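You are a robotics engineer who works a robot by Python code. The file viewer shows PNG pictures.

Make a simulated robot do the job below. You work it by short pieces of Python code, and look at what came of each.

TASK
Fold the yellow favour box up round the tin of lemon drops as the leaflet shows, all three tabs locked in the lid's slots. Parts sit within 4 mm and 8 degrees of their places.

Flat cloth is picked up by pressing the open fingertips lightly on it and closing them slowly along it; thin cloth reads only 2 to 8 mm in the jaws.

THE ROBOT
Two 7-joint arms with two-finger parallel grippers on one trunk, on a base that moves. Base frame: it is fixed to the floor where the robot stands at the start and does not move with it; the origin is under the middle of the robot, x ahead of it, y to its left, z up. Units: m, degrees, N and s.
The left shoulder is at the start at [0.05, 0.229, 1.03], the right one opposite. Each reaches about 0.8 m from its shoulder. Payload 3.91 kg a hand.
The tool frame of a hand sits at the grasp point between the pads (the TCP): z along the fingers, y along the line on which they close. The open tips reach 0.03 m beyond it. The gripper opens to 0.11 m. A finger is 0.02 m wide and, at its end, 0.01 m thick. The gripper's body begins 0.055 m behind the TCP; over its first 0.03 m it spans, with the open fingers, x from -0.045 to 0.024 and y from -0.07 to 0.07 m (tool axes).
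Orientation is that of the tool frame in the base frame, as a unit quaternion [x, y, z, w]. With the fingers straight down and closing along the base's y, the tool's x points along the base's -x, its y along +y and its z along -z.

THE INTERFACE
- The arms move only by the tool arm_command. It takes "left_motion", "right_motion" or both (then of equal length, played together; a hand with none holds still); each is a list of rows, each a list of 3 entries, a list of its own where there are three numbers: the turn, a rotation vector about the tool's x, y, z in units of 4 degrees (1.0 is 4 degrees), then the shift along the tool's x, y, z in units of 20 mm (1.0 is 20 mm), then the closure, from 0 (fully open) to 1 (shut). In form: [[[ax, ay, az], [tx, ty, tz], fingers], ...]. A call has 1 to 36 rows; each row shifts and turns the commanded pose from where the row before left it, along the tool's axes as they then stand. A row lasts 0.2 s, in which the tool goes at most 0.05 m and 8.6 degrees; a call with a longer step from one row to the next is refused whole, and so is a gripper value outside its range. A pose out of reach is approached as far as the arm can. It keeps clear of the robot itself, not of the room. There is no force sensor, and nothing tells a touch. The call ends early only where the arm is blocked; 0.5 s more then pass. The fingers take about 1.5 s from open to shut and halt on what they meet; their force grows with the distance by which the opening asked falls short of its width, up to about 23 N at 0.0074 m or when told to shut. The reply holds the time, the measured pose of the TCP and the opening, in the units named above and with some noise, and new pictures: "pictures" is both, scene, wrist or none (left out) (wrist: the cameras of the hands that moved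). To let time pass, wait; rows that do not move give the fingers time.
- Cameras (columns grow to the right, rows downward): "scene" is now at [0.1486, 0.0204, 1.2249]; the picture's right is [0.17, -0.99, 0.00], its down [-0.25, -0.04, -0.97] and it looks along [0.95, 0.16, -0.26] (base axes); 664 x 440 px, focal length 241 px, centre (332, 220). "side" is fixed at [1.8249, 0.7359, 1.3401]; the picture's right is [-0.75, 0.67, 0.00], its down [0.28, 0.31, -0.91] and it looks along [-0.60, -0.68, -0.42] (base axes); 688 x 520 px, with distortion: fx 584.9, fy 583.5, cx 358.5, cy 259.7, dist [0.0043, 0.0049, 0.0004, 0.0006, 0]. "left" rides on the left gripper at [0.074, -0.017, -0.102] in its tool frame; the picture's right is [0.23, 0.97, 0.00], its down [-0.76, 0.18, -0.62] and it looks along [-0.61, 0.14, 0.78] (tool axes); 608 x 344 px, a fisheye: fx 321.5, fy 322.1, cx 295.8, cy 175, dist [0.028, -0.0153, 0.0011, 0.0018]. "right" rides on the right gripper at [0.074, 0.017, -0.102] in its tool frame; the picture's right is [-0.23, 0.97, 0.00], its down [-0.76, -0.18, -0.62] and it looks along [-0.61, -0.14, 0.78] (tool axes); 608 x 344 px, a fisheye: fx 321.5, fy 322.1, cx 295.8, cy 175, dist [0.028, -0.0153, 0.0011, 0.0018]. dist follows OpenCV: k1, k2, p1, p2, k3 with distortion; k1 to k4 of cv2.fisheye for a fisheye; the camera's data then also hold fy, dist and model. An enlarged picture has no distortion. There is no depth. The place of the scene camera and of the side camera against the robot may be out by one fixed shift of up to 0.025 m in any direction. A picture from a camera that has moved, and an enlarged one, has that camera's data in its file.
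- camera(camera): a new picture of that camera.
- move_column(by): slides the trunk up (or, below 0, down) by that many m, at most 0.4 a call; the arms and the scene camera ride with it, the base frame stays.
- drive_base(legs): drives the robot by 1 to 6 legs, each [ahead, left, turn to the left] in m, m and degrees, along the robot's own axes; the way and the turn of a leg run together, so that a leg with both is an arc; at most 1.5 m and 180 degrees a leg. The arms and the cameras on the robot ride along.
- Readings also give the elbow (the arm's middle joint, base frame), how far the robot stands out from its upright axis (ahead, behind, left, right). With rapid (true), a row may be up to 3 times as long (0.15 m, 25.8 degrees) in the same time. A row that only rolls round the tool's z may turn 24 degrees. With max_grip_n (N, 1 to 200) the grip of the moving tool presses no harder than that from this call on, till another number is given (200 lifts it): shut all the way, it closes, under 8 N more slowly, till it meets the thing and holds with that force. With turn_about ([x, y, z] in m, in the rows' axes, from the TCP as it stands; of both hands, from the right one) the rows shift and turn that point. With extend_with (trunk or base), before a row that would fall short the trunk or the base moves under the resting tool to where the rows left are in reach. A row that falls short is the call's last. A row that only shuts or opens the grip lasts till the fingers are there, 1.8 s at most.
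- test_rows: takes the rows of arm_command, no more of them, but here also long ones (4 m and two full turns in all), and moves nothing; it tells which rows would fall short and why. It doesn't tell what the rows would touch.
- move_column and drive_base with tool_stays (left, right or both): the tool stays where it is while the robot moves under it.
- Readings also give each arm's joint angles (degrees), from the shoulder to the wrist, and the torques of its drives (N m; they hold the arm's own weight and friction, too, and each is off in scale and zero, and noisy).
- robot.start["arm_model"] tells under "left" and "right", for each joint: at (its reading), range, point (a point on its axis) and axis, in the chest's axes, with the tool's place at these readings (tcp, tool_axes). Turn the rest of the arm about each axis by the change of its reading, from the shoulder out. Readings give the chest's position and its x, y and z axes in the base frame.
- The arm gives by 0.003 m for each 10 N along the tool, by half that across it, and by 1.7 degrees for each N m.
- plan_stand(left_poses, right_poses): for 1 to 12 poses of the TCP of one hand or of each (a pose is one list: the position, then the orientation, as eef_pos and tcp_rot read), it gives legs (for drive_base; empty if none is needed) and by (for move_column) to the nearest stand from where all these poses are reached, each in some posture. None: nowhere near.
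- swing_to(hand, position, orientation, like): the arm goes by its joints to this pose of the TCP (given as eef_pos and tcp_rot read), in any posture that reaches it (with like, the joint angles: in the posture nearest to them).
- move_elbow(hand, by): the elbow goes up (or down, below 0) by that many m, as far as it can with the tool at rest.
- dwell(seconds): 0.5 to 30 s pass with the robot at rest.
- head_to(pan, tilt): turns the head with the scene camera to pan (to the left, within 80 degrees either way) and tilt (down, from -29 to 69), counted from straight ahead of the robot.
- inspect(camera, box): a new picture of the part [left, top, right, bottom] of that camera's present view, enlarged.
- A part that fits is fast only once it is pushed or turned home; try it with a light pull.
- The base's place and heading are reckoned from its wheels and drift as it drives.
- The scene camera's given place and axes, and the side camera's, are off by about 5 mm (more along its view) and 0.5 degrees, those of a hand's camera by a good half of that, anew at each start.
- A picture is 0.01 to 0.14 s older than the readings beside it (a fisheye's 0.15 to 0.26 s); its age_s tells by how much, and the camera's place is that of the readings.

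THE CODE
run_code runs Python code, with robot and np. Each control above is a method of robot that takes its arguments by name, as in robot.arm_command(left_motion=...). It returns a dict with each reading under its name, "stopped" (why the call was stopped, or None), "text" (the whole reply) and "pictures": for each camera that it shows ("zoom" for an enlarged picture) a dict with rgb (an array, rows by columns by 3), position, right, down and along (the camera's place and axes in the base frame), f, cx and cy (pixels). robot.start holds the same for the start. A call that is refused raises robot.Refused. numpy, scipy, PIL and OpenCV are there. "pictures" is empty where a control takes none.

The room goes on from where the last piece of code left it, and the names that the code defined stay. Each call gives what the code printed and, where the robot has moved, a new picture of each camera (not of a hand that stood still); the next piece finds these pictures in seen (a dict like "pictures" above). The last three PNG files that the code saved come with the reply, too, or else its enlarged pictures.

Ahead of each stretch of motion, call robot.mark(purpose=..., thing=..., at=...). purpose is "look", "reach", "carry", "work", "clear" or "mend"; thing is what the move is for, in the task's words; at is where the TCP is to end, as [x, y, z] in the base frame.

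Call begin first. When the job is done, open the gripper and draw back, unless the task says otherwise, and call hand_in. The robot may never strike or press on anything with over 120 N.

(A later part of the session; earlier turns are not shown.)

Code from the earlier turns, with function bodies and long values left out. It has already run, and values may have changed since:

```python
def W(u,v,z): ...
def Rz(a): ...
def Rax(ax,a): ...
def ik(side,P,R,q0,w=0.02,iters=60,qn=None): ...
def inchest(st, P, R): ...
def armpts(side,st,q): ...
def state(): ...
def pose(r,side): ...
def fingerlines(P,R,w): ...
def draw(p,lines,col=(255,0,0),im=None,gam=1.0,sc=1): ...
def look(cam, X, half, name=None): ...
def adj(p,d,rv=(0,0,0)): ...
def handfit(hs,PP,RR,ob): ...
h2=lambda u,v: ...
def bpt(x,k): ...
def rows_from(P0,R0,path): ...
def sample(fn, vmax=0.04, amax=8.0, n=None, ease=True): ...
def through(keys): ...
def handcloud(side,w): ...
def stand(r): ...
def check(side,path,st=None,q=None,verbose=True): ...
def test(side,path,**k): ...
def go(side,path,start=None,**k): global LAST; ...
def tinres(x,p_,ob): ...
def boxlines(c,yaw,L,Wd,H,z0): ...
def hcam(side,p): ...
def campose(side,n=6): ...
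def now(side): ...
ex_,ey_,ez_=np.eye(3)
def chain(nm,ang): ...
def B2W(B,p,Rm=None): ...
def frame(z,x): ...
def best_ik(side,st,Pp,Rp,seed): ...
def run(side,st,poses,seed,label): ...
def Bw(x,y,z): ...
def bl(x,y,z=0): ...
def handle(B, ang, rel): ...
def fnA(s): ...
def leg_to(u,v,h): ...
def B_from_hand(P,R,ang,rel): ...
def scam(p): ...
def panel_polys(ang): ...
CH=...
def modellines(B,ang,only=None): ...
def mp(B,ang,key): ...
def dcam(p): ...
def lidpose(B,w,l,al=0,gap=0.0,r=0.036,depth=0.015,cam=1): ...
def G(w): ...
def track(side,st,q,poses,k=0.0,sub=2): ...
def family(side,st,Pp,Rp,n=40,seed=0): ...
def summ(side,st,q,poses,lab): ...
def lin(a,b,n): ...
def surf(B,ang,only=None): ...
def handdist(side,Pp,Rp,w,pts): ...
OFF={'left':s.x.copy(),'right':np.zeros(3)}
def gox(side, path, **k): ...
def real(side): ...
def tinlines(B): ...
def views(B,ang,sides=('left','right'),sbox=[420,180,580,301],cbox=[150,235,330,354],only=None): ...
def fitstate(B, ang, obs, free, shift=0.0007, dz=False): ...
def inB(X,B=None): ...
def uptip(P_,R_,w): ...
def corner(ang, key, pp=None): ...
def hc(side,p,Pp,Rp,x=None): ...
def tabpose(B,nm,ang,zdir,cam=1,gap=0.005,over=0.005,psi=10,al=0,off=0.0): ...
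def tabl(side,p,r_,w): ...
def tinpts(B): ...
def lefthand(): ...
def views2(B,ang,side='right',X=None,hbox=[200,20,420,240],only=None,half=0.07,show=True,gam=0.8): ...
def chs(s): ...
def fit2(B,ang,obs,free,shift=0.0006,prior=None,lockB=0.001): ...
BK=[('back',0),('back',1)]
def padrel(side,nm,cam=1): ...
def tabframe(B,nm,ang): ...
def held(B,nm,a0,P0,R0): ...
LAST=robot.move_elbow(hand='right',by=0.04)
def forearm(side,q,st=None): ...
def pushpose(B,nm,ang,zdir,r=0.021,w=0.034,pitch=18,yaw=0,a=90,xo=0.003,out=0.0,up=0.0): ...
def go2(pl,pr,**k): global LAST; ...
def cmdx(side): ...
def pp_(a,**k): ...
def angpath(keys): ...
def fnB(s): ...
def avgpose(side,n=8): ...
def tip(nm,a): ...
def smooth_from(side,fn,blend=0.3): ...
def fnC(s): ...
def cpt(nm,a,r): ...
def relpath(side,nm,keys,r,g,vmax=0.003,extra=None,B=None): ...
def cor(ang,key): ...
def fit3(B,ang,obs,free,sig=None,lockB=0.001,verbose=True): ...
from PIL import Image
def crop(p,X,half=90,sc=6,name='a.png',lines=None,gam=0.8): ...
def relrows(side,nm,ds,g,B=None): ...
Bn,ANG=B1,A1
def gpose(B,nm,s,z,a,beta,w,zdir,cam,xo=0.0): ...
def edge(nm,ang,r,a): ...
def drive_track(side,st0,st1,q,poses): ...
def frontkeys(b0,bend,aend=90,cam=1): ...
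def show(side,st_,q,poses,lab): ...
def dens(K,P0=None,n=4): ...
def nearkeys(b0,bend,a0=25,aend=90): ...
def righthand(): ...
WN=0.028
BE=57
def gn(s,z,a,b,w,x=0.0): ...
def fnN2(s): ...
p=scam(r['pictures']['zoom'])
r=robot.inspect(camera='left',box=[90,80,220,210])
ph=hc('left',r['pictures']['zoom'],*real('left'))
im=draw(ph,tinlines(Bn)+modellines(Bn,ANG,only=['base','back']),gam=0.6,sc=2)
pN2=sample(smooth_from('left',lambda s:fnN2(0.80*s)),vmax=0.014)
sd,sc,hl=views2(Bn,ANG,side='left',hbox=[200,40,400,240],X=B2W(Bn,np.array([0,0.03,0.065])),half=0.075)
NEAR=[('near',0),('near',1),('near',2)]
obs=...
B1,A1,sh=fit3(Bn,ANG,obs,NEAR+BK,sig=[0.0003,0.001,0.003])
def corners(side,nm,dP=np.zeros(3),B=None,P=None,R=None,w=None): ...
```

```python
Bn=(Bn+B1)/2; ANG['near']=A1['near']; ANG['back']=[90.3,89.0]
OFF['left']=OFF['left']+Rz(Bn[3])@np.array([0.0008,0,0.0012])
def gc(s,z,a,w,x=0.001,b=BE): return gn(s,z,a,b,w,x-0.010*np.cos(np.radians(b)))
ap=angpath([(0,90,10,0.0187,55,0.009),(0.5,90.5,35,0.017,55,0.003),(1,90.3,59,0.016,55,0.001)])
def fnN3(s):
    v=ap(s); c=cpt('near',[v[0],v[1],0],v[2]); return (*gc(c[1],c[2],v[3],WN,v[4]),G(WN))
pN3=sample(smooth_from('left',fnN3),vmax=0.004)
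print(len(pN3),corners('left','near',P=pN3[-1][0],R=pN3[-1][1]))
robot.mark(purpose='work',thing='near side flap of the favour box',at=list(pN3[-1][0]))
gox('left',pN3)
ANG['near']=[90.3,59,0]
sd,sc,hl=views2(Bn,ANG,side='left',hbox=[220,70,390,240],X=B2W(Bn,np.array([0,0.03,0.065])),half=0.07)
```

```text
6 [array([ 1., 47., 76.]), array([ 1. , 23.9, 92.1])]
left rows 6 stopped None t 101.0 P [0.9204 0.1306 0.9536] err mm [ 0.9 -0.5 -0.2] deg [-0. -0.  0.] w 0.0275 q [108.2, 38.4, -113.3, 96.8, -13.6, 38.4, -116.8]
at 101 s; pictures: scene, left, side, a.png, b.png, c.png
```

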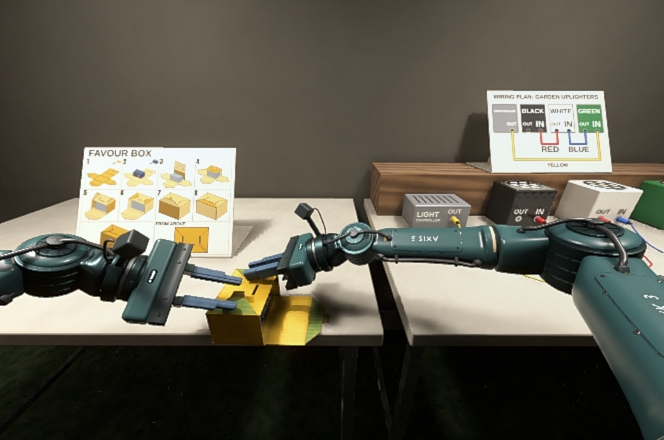

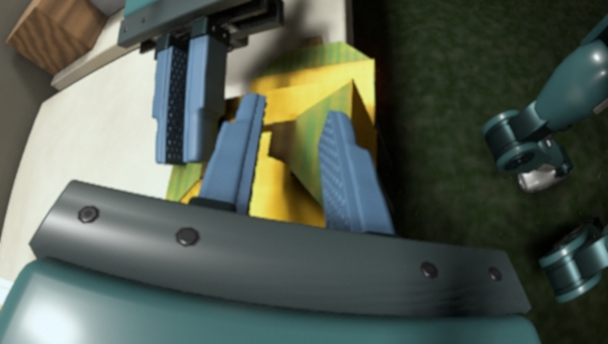

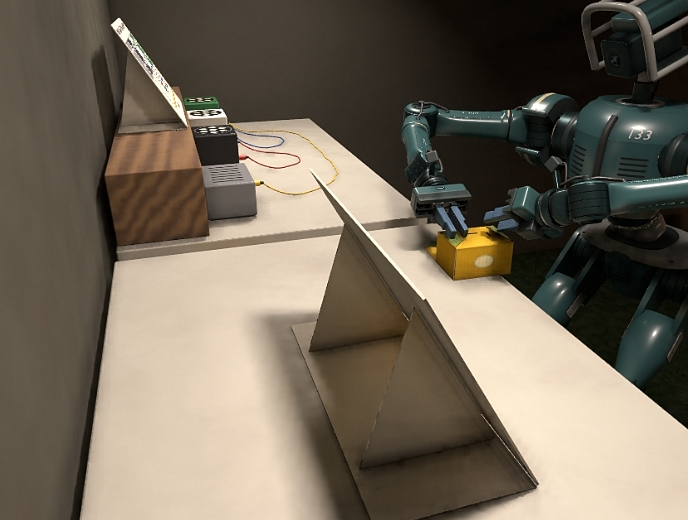

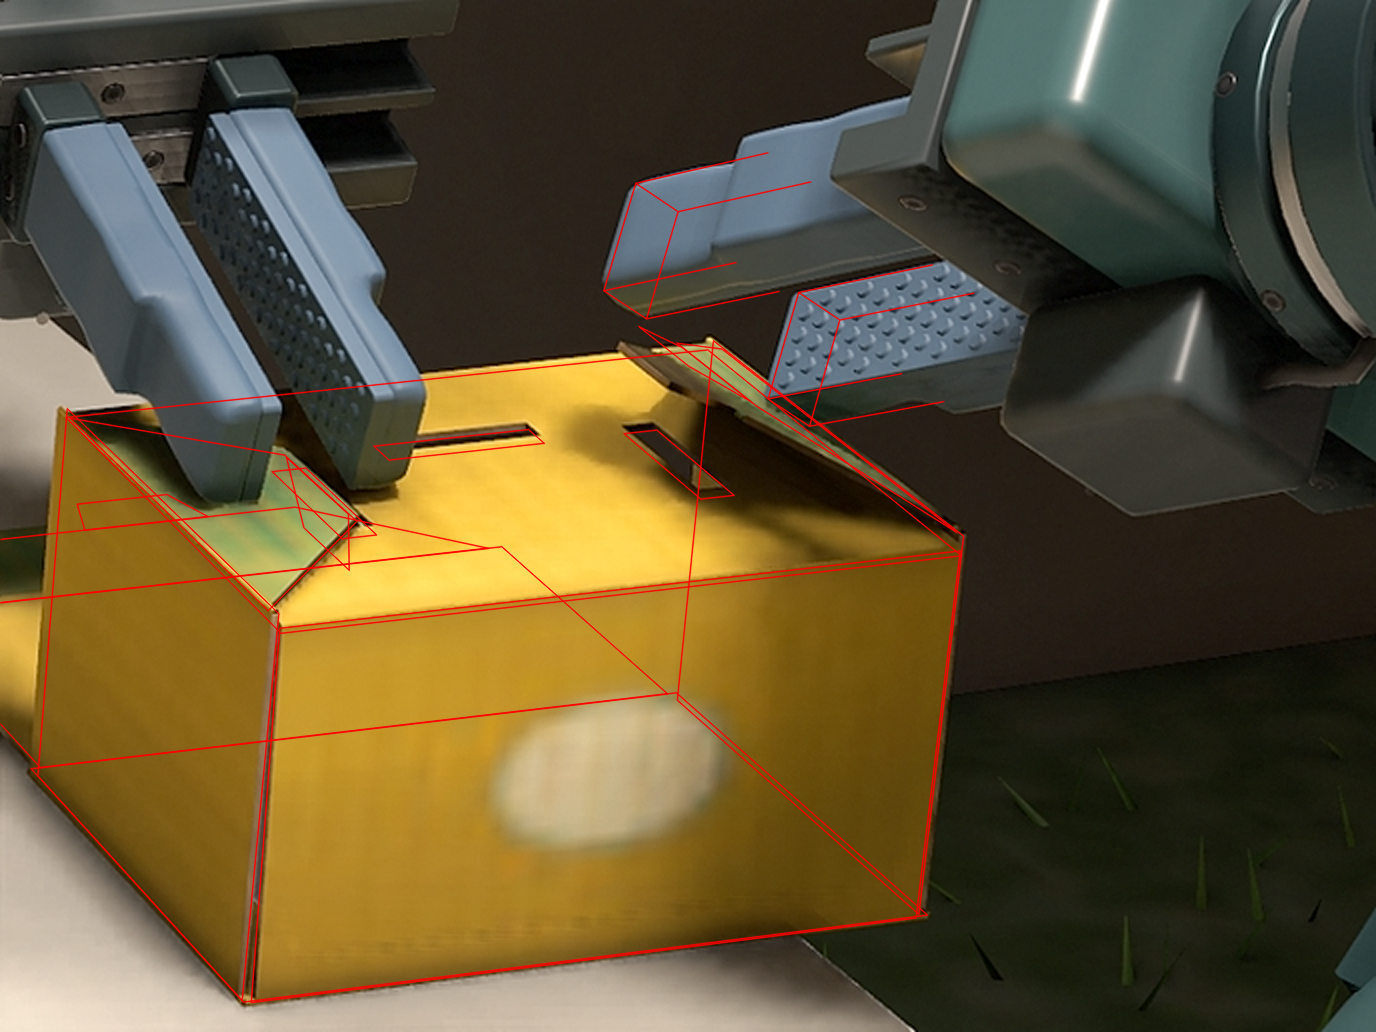

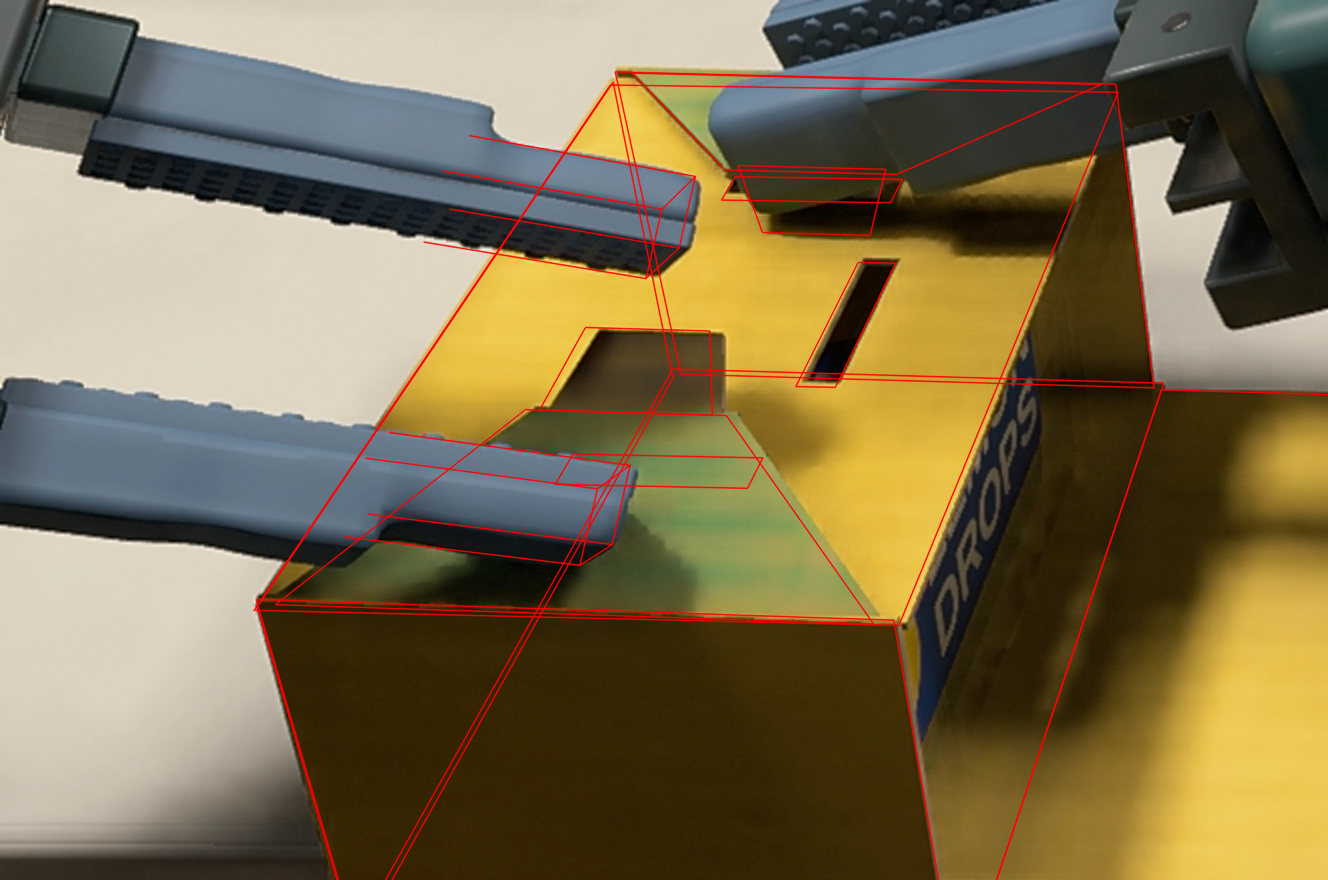

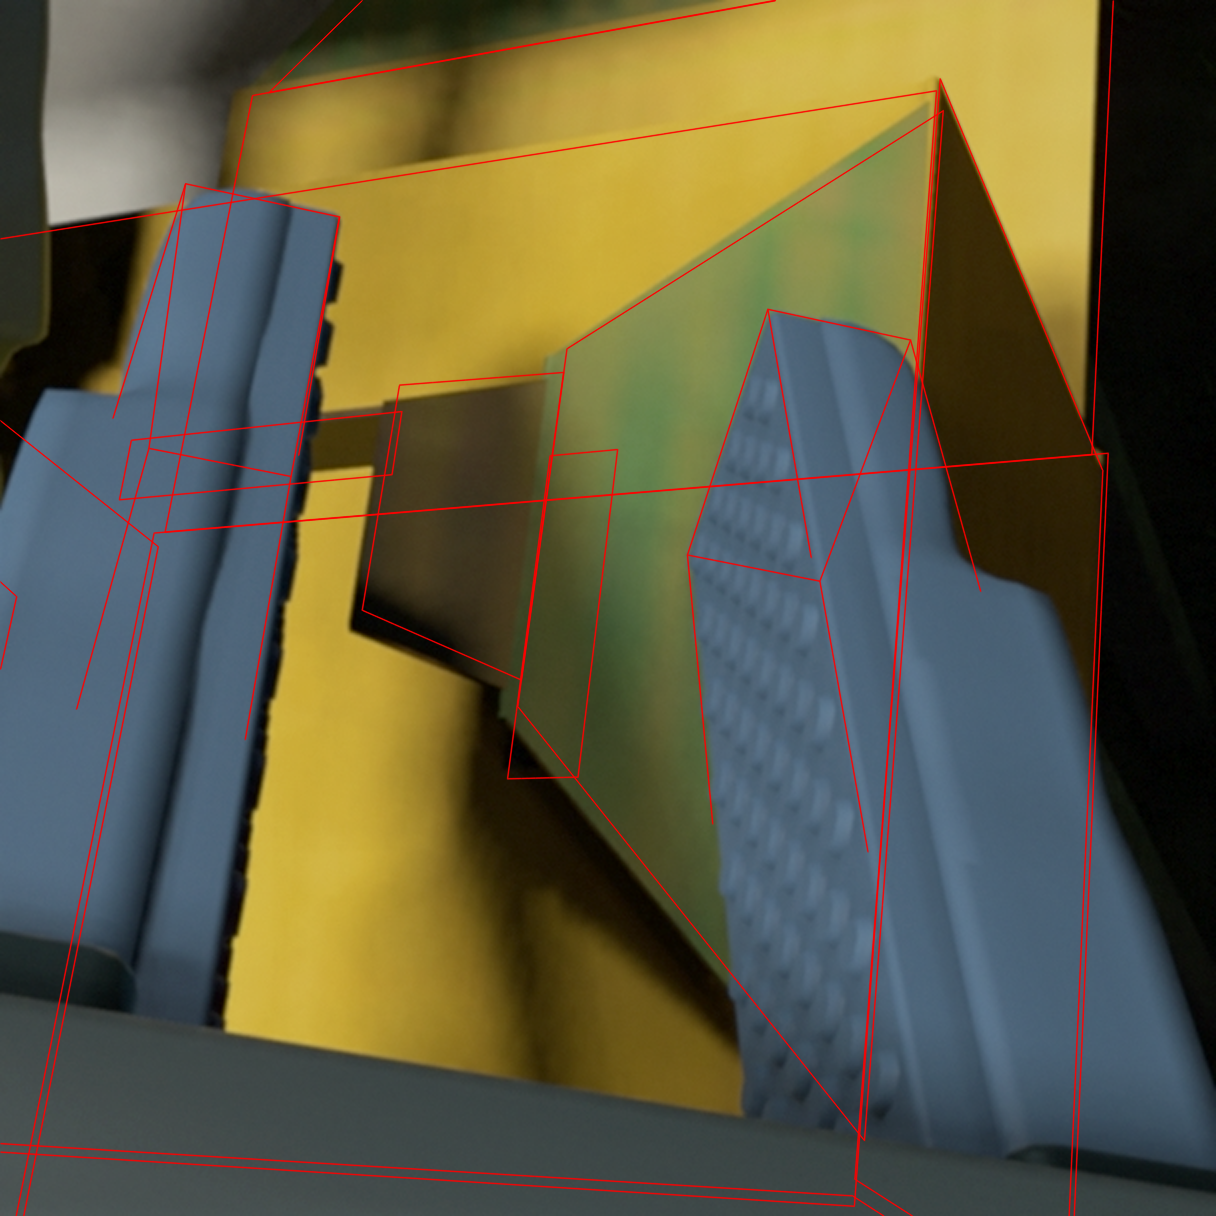

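```python
obs=[(sd,{('near2',1,'m'):(618,343),('near2',2,'m'):(667,386),('near1',2,'m'):(744,415),('near0',1,'m'):(712,340),('near0',2,'m'):(963,535),('base',1):(245,1003),('base',0):(927,916),('back1',3,'o'):(281,627),('far0',2,'m'):(61,409),('base',2):(28,771),('sn',1):(623,426),('sn',3):(729,485)}),
(sc,{('near2',2,'o'):(598,331),('near2',1,'o'):(724,334),('near1',1,'o'):(737,413),('near1',2,'o'):(535,408),('near0',2,'m'):(260,598),('near0',1,'m'):(902,622),('far0',1,'m'):(617,71),('sF',0):(899,259),('sF',3):(864,259)}),
(hl,{('near2',1,'o'):(384,403),('near2',2,'o'):(350,620),('near1',1,'o'):(548,358),('near1',2,'o'):(502,708),('near0',1,'m'):(938,79),('front0',1):(233,92),('base',3):(1098,450)})]
print(cor(ANG,('sF',0)),cor(ANG,('sF',3)))
obs[1][1].pop(('sF',0)); obs[1][1].pop(('sF',3)); obs[1][1][('sF',0)]=(864,259); obs[1][1][('sF',1)]=(899,259)
B1,A1,sh=fit3(Bn,ANG,obs,NEAR+BK,sig=[0.0003,0.001,0.003])
print(corners('left','near',sh[2],B1), corners('left','near',B=B1))
print(np.array(chain('near',A1['near'])[0])*1000, cpt('near',A1['near'],0.016)*1000)
print(cor(A1,('sn',0)),cor(A1,('sn',2)))
```

```text
[-0.0137 -0.014   0.0665] [-0.0137  0.014   0.0665]
B [ 0.9548  0.0939  0.8492 63.562 ] {'back': [90.6, 89.2], 'front': [0.0, 0.0, 0.0], 'near': [90.6, 64.3, 2.2], 'far': [90.9, 86.5, 80.0]} maxres 4.5 shift(box) [[-0.0, 0.0, 0.0], [0.4, -0.2, -0.1], [-0.4, 0.1, -0.6]]
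[array([ 1. , 46.1, 75.4]), array([ 0.8, 23.6, 91.2])] [array([ 1.4, 46. , 76. ]), array([ 1.3, 23.5, 91.8])]
[[ 0.     60.7    -0.6   ]
 [ 0.     59.933  67.2957]
 [ 0.     35.4775 78.738 ]
 [ 0.     24.6085 83.3321]] [ 0.     45.7163 74.6651]
[0.0135 0.0287 0.0659] [-0.0145  0.0347  0.066 ]
at 101 s; pictures: none, as the robot has not moved
```

```python
Bn,ANG=B1,A1
def pivot(side,nm,a0,seq,B=None,delay=True):
    """seq of (a,w,ds,dz): roll about the outer finger's corner, which moves by ds,dz (mm)"""
    B=Bn if B is None else B
    P,R=real(side); w0=LAST[side+'_grip_width']; o=Rz(B[3])@CH[nm][0]
    yA=np.sin(np.radians(a0))*o-np.cos(np.radians(a0))*ez_; sg=np.sign(R[:,1]@yA)
    c=lambda w: np.array([-0.01,sg*w/2,0.03])
    A=P+R@c(w0); out=[]; wp=None
    for a,w,ds,dz in seq:
        R_=Rax(np.cross(o,ez_),a-a0)@R
        out.append([A+o*ds/1000+ez_*dz/1000-R_@c(w),R_,G(w)])
    return out
def lagged(path,g0):
    gs=[g0]+[p[2] for p in path]; ps=path+[path[-1]]
    return [(p[0],p[1],g) for p,g in zip(ps,gs)]
seq=[(57,0.024,0,0),(61,0.0203,0,0),(68,0.0203,0,0),(75,0.0203,0,0),(81,0.0203,0,0),(86,0.0203,0,0),(91,0.0168,0,0),(95,0.0133,0,0)]
pT=lagged(pivot('left','near',55,seq),G(WN))
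for p,r_,g in pT: print(corners('left','near',P=p,R=r_,w=0.11*(1-g)),min(handdist('left',p,r_,0.02,righthand()).values()))
robot.mark(purpose='work',thing='near tab of the favour box',at=list(pT[-1][0]))
gox('left',pT)
ANG['near']=[90.3,64,90]
sd,sc,hl=views2(Bn,ANG,side='left',hbox=[220,70,390,240],X=B2W(Bn,np.array([0,0.03,0.065])),half=0.06)
```

```text
[array([ 1.4, 47.7, 74.9]), array([ 1.3, 24.2, 90.2])] 41.0
[array([ 1.4, 47.6, 75.1]), array([ 1.3, 26.6, 86.7])] 41.2
[array([ 1.4, 46. , 76. ]), array([ 1.3, 27.2, 83.6])] 39.5
[array([ 1.4, 46. , 76. ]), array([ 1.3, 26.4, 81.3])] 36.8
[array([ 1.4, 46. , 76. ]), array([ 1.3, 25.9, 79.2])] 34.4
[array([ 1.4, 46. , 76. ]), array([ 1.3, 25.7, 77.4])] 32.7
[array([ 1.4, 47.7, 76. ]), array([ 1.3, 27.4, 75.7])] 32.6
[array([ 1.4, 47.7, 76.1]), array([ 1.3, 31. , 74.7])] 32.7
[array([ 1.4, 46. , 76. ]), array([ 1.3, 32.7, 74.8])] 32.7
left rows 9 stopped None t 103.4 P [0.931  0.1253 0.9491] err mm [ 0.1 -0.1 -0.3] deg [ 0.3 -0.2 -0.2] w 0.0134 q [110.7, 22.5, -121.9, 73.7, -3.9, 68.1, -89.1]
at 103 s; pictures: scene, left, side, a.png, b.png, c.png
```

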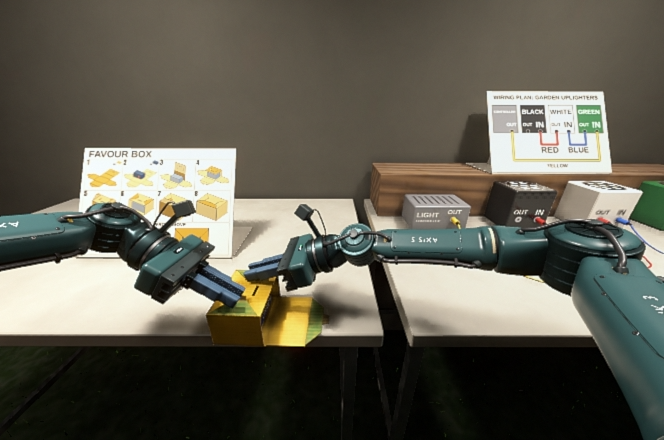

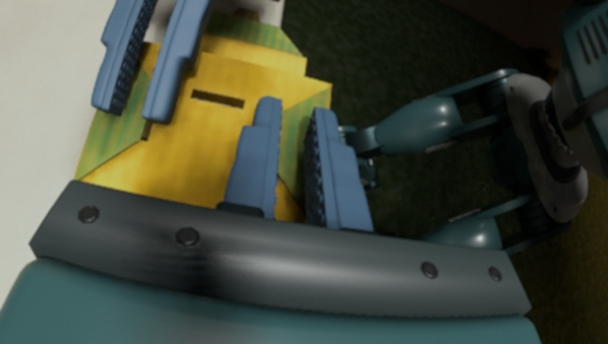

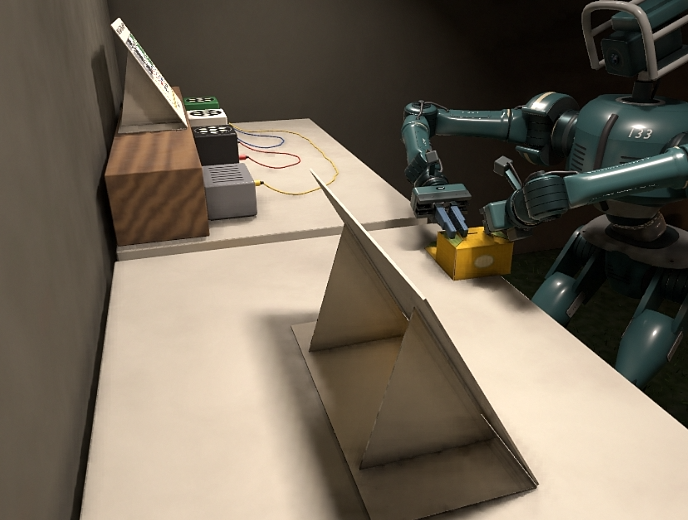

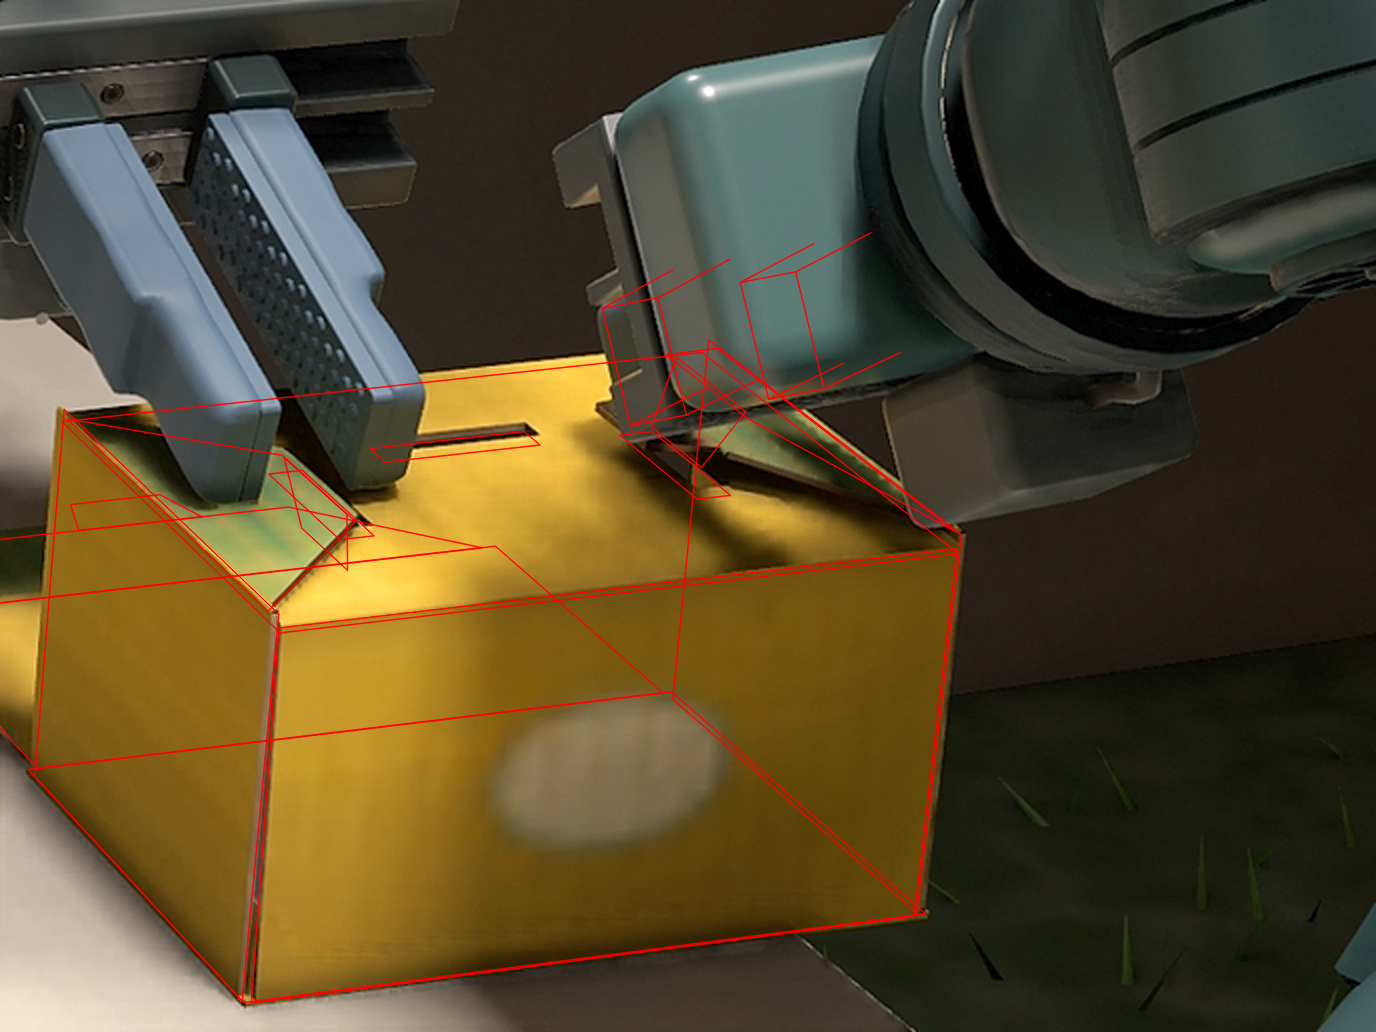

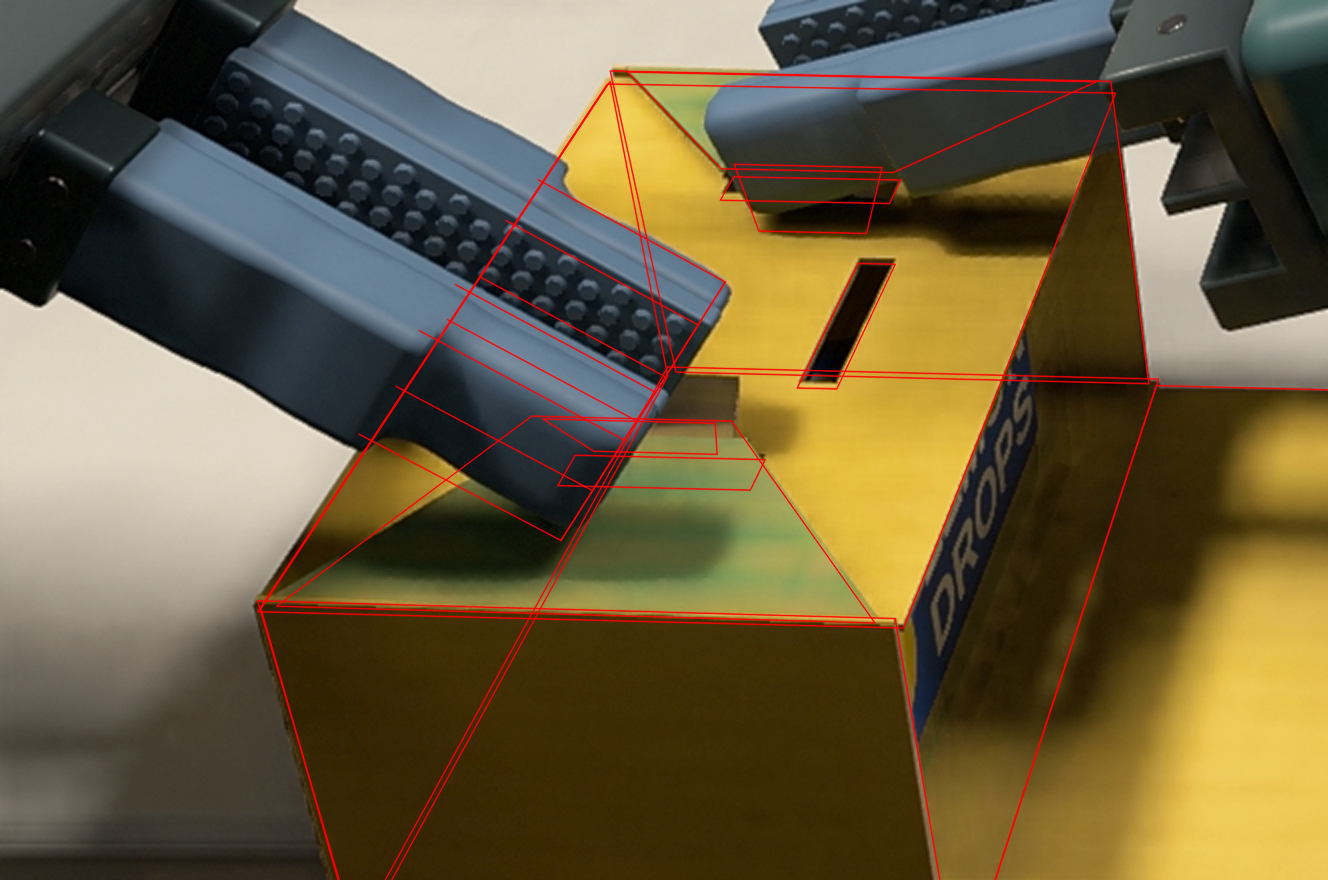

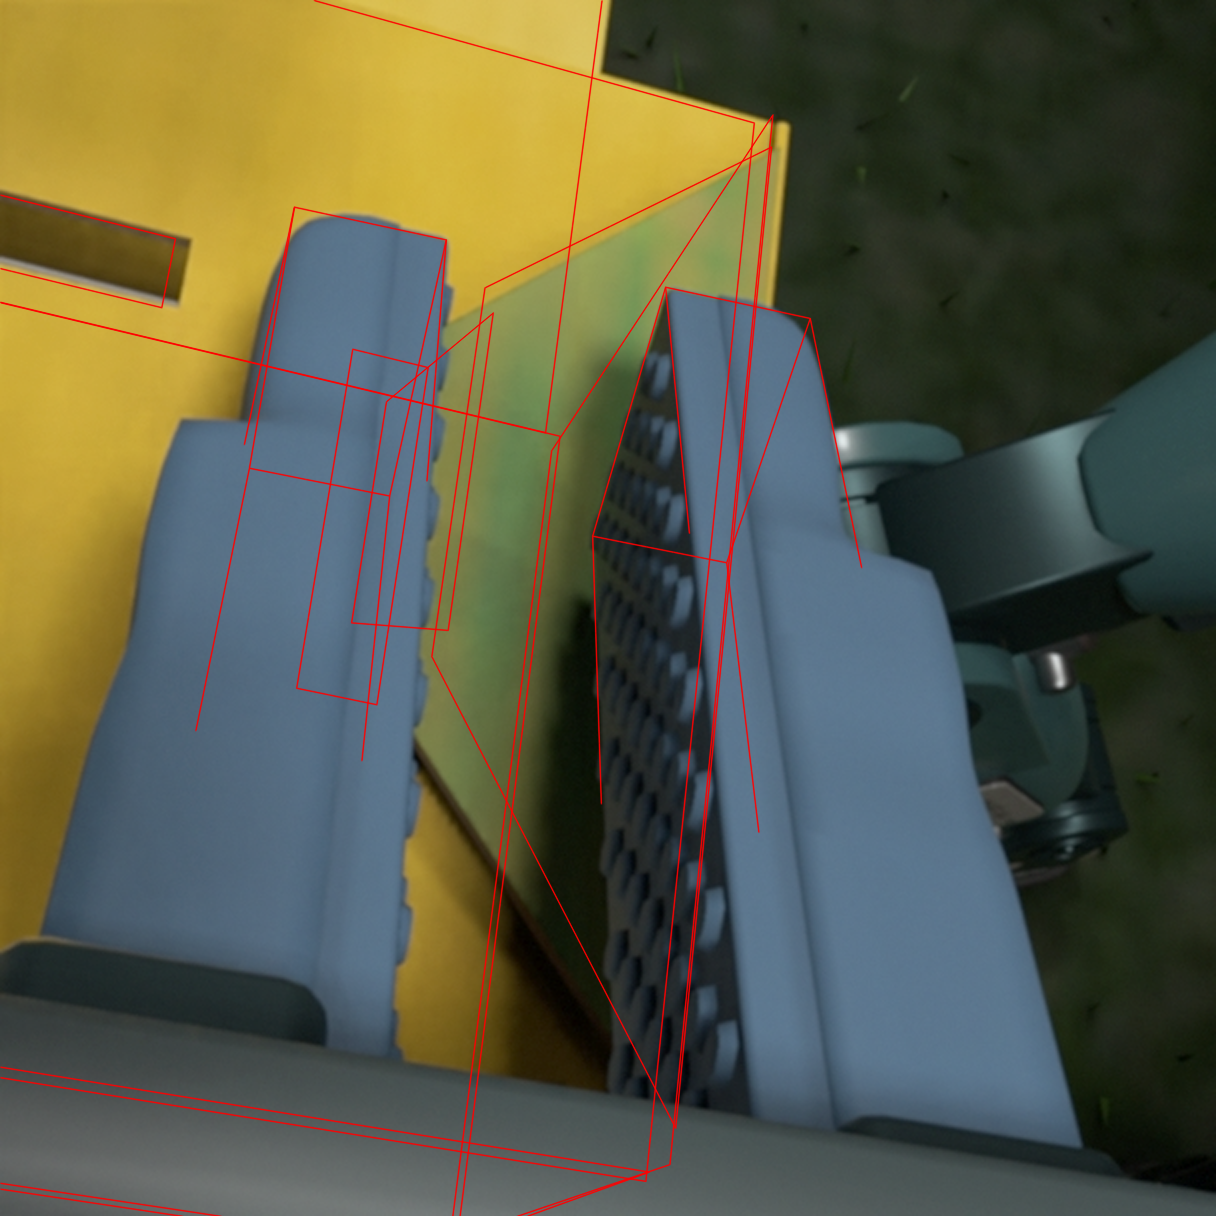

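```python
obs=[(sd,{('near2',1,'m'):(599,408),('near2',2,'m'):(648,446),('near1',2,'m'):(727,455),('near0',2,'m'):(963,535),('base',1):(245,1003),('base',0):(927,916),('back1',3,'o'):(281,627),('far0',2,'m'):(61,409),('base',2):(28,771)}),
(sc,{('near2',1,'o'):(739,378),('near1',1,'o'):(745,437),('near0',2,'m'):(257,600),('near0',1,'m'):(900,622),('far0',1,'m'):(613,70),('sF',0):(860,259),('sF',1):(895,259)}),
(hl,{('near0',1,'m'):(783,124),('sF',1):(192,240),('sF',2):(180,303)})]
B1,A1,sh=fit3(Bn,ANG,obs,NEAR+BK,sig=[0.0003,0.001,0.003])
print(corners('left','near',sh[2],B1), corners('left','near',B=B1))
print(np.array(chain('near',A1['near'])[0])*1000)
```

```text
B [ 0.9531  0.09    0.8492 64.2785] {'back': [87.5, 102.3], 'front': [0.0, 0.0, 0.0], 'near': [86.6, 86.1, 4.5], 'far': [90.9, 86.5, 80.0]} maxres 67.4 shift(box) [[-0.2, 0.0, 1.2], [-2.4, 1.9, -4.0], [48.6, -20.2, 77.4]]
[array([ 55. ,  25.9, 153. ]), array([ 54.7,  12.6, 151.8])] [array([ 6.3, 46.1, 75.5]), array([ 6.1, 32.7, 74.4])]
[[ 0.     60.7    -0.6   ]
 [ 0.     64.7772 67.1775]
 [ 0.     37.9976 70.6209]
 [ 0.     26.2124 71.2105]]
at 103 s; pictures: none, as the robot has not moved
```

```python
obs[2]=(hl,{('near0',1,'m'):(783,124),('sF',2):(192,240),('sF',3):(180,303),('base',3):(600,72)})
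obs[2][1].pop(('base',3))
B1,A1,sh=fit3(Bn,ANG,obs,NEAR+BK,sig=[0.0003,0.001,0.002])
print(corners('left','near',sh[2],B1), corners('left','near',B=B1))
print(np.array(chain('near',A1['near'])[0])*1000)
```

```text
B [ 0.9547  0.0941  0.8492 63.5515] {'back': [90.7, 89.1], 'front': [0.0, 0.0, 0.0], 'near': [91.0, 77.9, 9.5], 'far': [90.9, 86.5, 80.0]} maxres 1.7 shift(box) [[-0.1, 0.1, 0.1], [0.7, -0.4, -0.1], [0.0, -1.1, 0.5]]
[array([ 1.4, 44.6, 76. ]), array([ 1.3, 31.3, 74.9])] [array([ 1.4, 45.7, 75.5]), array([ 1.2, 32.4, 74.4])]
[[ 0.     60.7    -0.6   ]
 [ 0.     59.5411 67.2901]
 [ 0.     33.0444 72.4793]
 [ 0.     21.2488 72.8004]]
at 103 s; pictures: none, as the robot has not moved
```

```python
Bn,ANG=B1,A1
def gcg(nm,s,z,a,b,w,zdir,xc=0.0,B=None,cam=1):
    """as gpose, but xc = the contact corner's place along zdir"""
    return gpose(Bn if B is None else B,nm,s,z,a,b,w,zdir,cam,xo=xc+0.010*np.cos(np.radians(b)))
def pinch(nm,ang,zdir,gap=0.0055,over=0.006,b=80,B=None):
    o=CH[nm][0]; pts,ds=chain(nm,ang); c=pts[2]+ds[2]*gap
    return gcg(nm,c@o,c[2],sum(ang),b,0.0,zdir,over,B)
print(corners('left','near',P=gcg('near',0.046,0.075,90,57,0.0134,-ex_,-0.001)[0],R=gcg('near',0.046,0.075,90,57,0.0134,-ex_,-0.001)[1]))
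qL=np.array(LAST['left_joint angles']); st=stand(LAST)
apR=angpath([(0,91,64,0.0155,95,57,-0.001),(0.2,88,50,0.018,93,61,0.0),(0.6,68,42,0.021,90,72,0.003),(1,47,38,0.022,90,80,0.006)])
def fnR(s):
    v=apR(s); e=edge('near',(v[0],v[1],3),v[2],v[3]); return (*gcg('near',e[0],e[1],v[3],v[4],WN,-ex_,v[5]),G(WN))
pR=sample(fnR,vmax=0.012)
for p,r_,g in pR: print(corners('left','near',P=p,R=r_,w=WN),handdist('left',p,r_,WN,surf(Bn,ANG,only=['back','far'])))
bend=[pinch('near',a,-ex_) for a in [(48,40,3),(47,35,40),(46,30,75),(45,25,110)]]
Q=show('left',st,qL,[(p,r_) for p,r_,g in pR]+dens(bend,pR[-1][:2]),'near pinch')
print(Q[::3].round().astype(int))
print([tabl('left',p,r_,0.002) for p,r_ in bend],[handdist('left',p,r_,0.002,surf(Bn,ANG,only=['back','far'])) for p,r_ in bend])
A2=dict(ANG); A2['near']=[45,25,110]
print(handdist('left',*bend[-1],0.002,surf(Bn,A2,only=['near0','near1'])))
```

```text
[array([ 1., 46., 75.]), array([ 1. , 32.6, 75. ])]
[array([ 0.3, 48.5, 78.6]), array([ 0.3, 20.5, 76.9])] {'body': 52.7, 'cam': 136.7, 'f+': 14.0, 'f-': 11.7}
[array([-1. , 57.7, 82.2]), array([-1. , 29.8, 81.4])] {'body': 51.0, 'cam': 137.8, 'f+': 17.6, 'f-': 16.5}
[array([-1.9, 67.7, 83.1]), array([-1.9, 39.7, 82.9])] {'body': 48.6, 'cam': 136.5, 'f+': 20.5, 'f-': 18.1}
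[array([-2.8, 77.7, 82.6]), array([-2.8, 49.7, 82.6])] {'body': 45.8, 'cam': 133.4, 'f+': 25.9, 'f-': 17.9}
[array([-3.8, 87.6, 80.7]), array([-3.8, 59.6, 80.7])] {'body': 42.8, 'cam': 128.7, 'f+': 32.8, 'f-': 16.0}
[array([-4.7, 97.1, 77.5]), array([-4.7, 69.1, 77.5])] {'body': 40.0, 'cam': 123.3, 'f+': 40.2, 'f-': 12.9}
[array([ -5.6, 106. ,  73.2]), array([-5.6, 78. , 73.2])] {'body': 37.6, 'cam': 117.2, 'f+': 47.8, 'f-': 11.9}
[array([ -6. , 110.4,  70.9]), array([-6. , 82.4, 70.9])] {'body': 36.4, 'cam': 114.3, 'f+': 51.8, 'f-': 11.2}
near pinch margin [61, 47, 15, 50, 138, 33, 66] min|j6| 61.0 maxstep 6.0 fore 28.0 end [102, 27, -132, 79, 26, 82, -33]
[[ 109   24 -121   74   -3   68  -91]
 [ 104   33 -116   84    2   63  -99]
 [  99   38 -114   90    5   62 -105]
 [  99   40 -114   92    5   61 -105]
 [ 101   39 -116   92    7   63  -97]
 [ 103   35 -121   87   12   69  -79]
 [ 103   31 -126   83   17   75  -62]
 [ 103   28 -130   80   22   79  -45]]
[83.4, 49.9, 40.6, 30.9] [{'body': 39.7, 'cam': 123.9, 'f+': 52.1, 'f-': 36.2}, {'body': 30.7, 'cam': 93.6, 'f+': 50.6, 'f-': 31.6}, {'body': 27.3, 'cam': 62.6, 'f+': 37.0, 'f-': 18.9}, {'body': 27.5, 'cam': 50.8, 'f+': 24.6, 'f-': 22.9}]
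{'body': 28.1, 'cam': 79.0, 'f+': 5.0, 'f-': 0.7}
at 103 s; pictures: none, as the robot has not moved
```

```python
pR=sample(fnR,vmax=0.012)
pR=[(pR[0][0],pR[0][1],G(0.020))]+pR[1:]
robot.mark(purpose='mend',thing='near tab of the favour box (bend it by a pinch)',at=list(pR[-1][0]))
gox('left',pR)
ANG['near']=[48,40,4]
sd,sc,hl=views2(Bn,ANG,side='left',hbox=[200,50,400,250],X=B2W(Bn,np.array([0,0.07,0.06])),half=0.075)
```

```text
left rows 8 stopped None t 105.4 P [0.8769 0.1518 0.9348] err mm [-1.1 -0.8 -0.7] deg [-0.1 -0.1  0.4] w 0.0283 q [99.0, 38.7, -114.6, 91.2, 6.0, 60.6, -106.3]
at 105 s; pictures: scene, left, side, a.png, b.png, c.png
```

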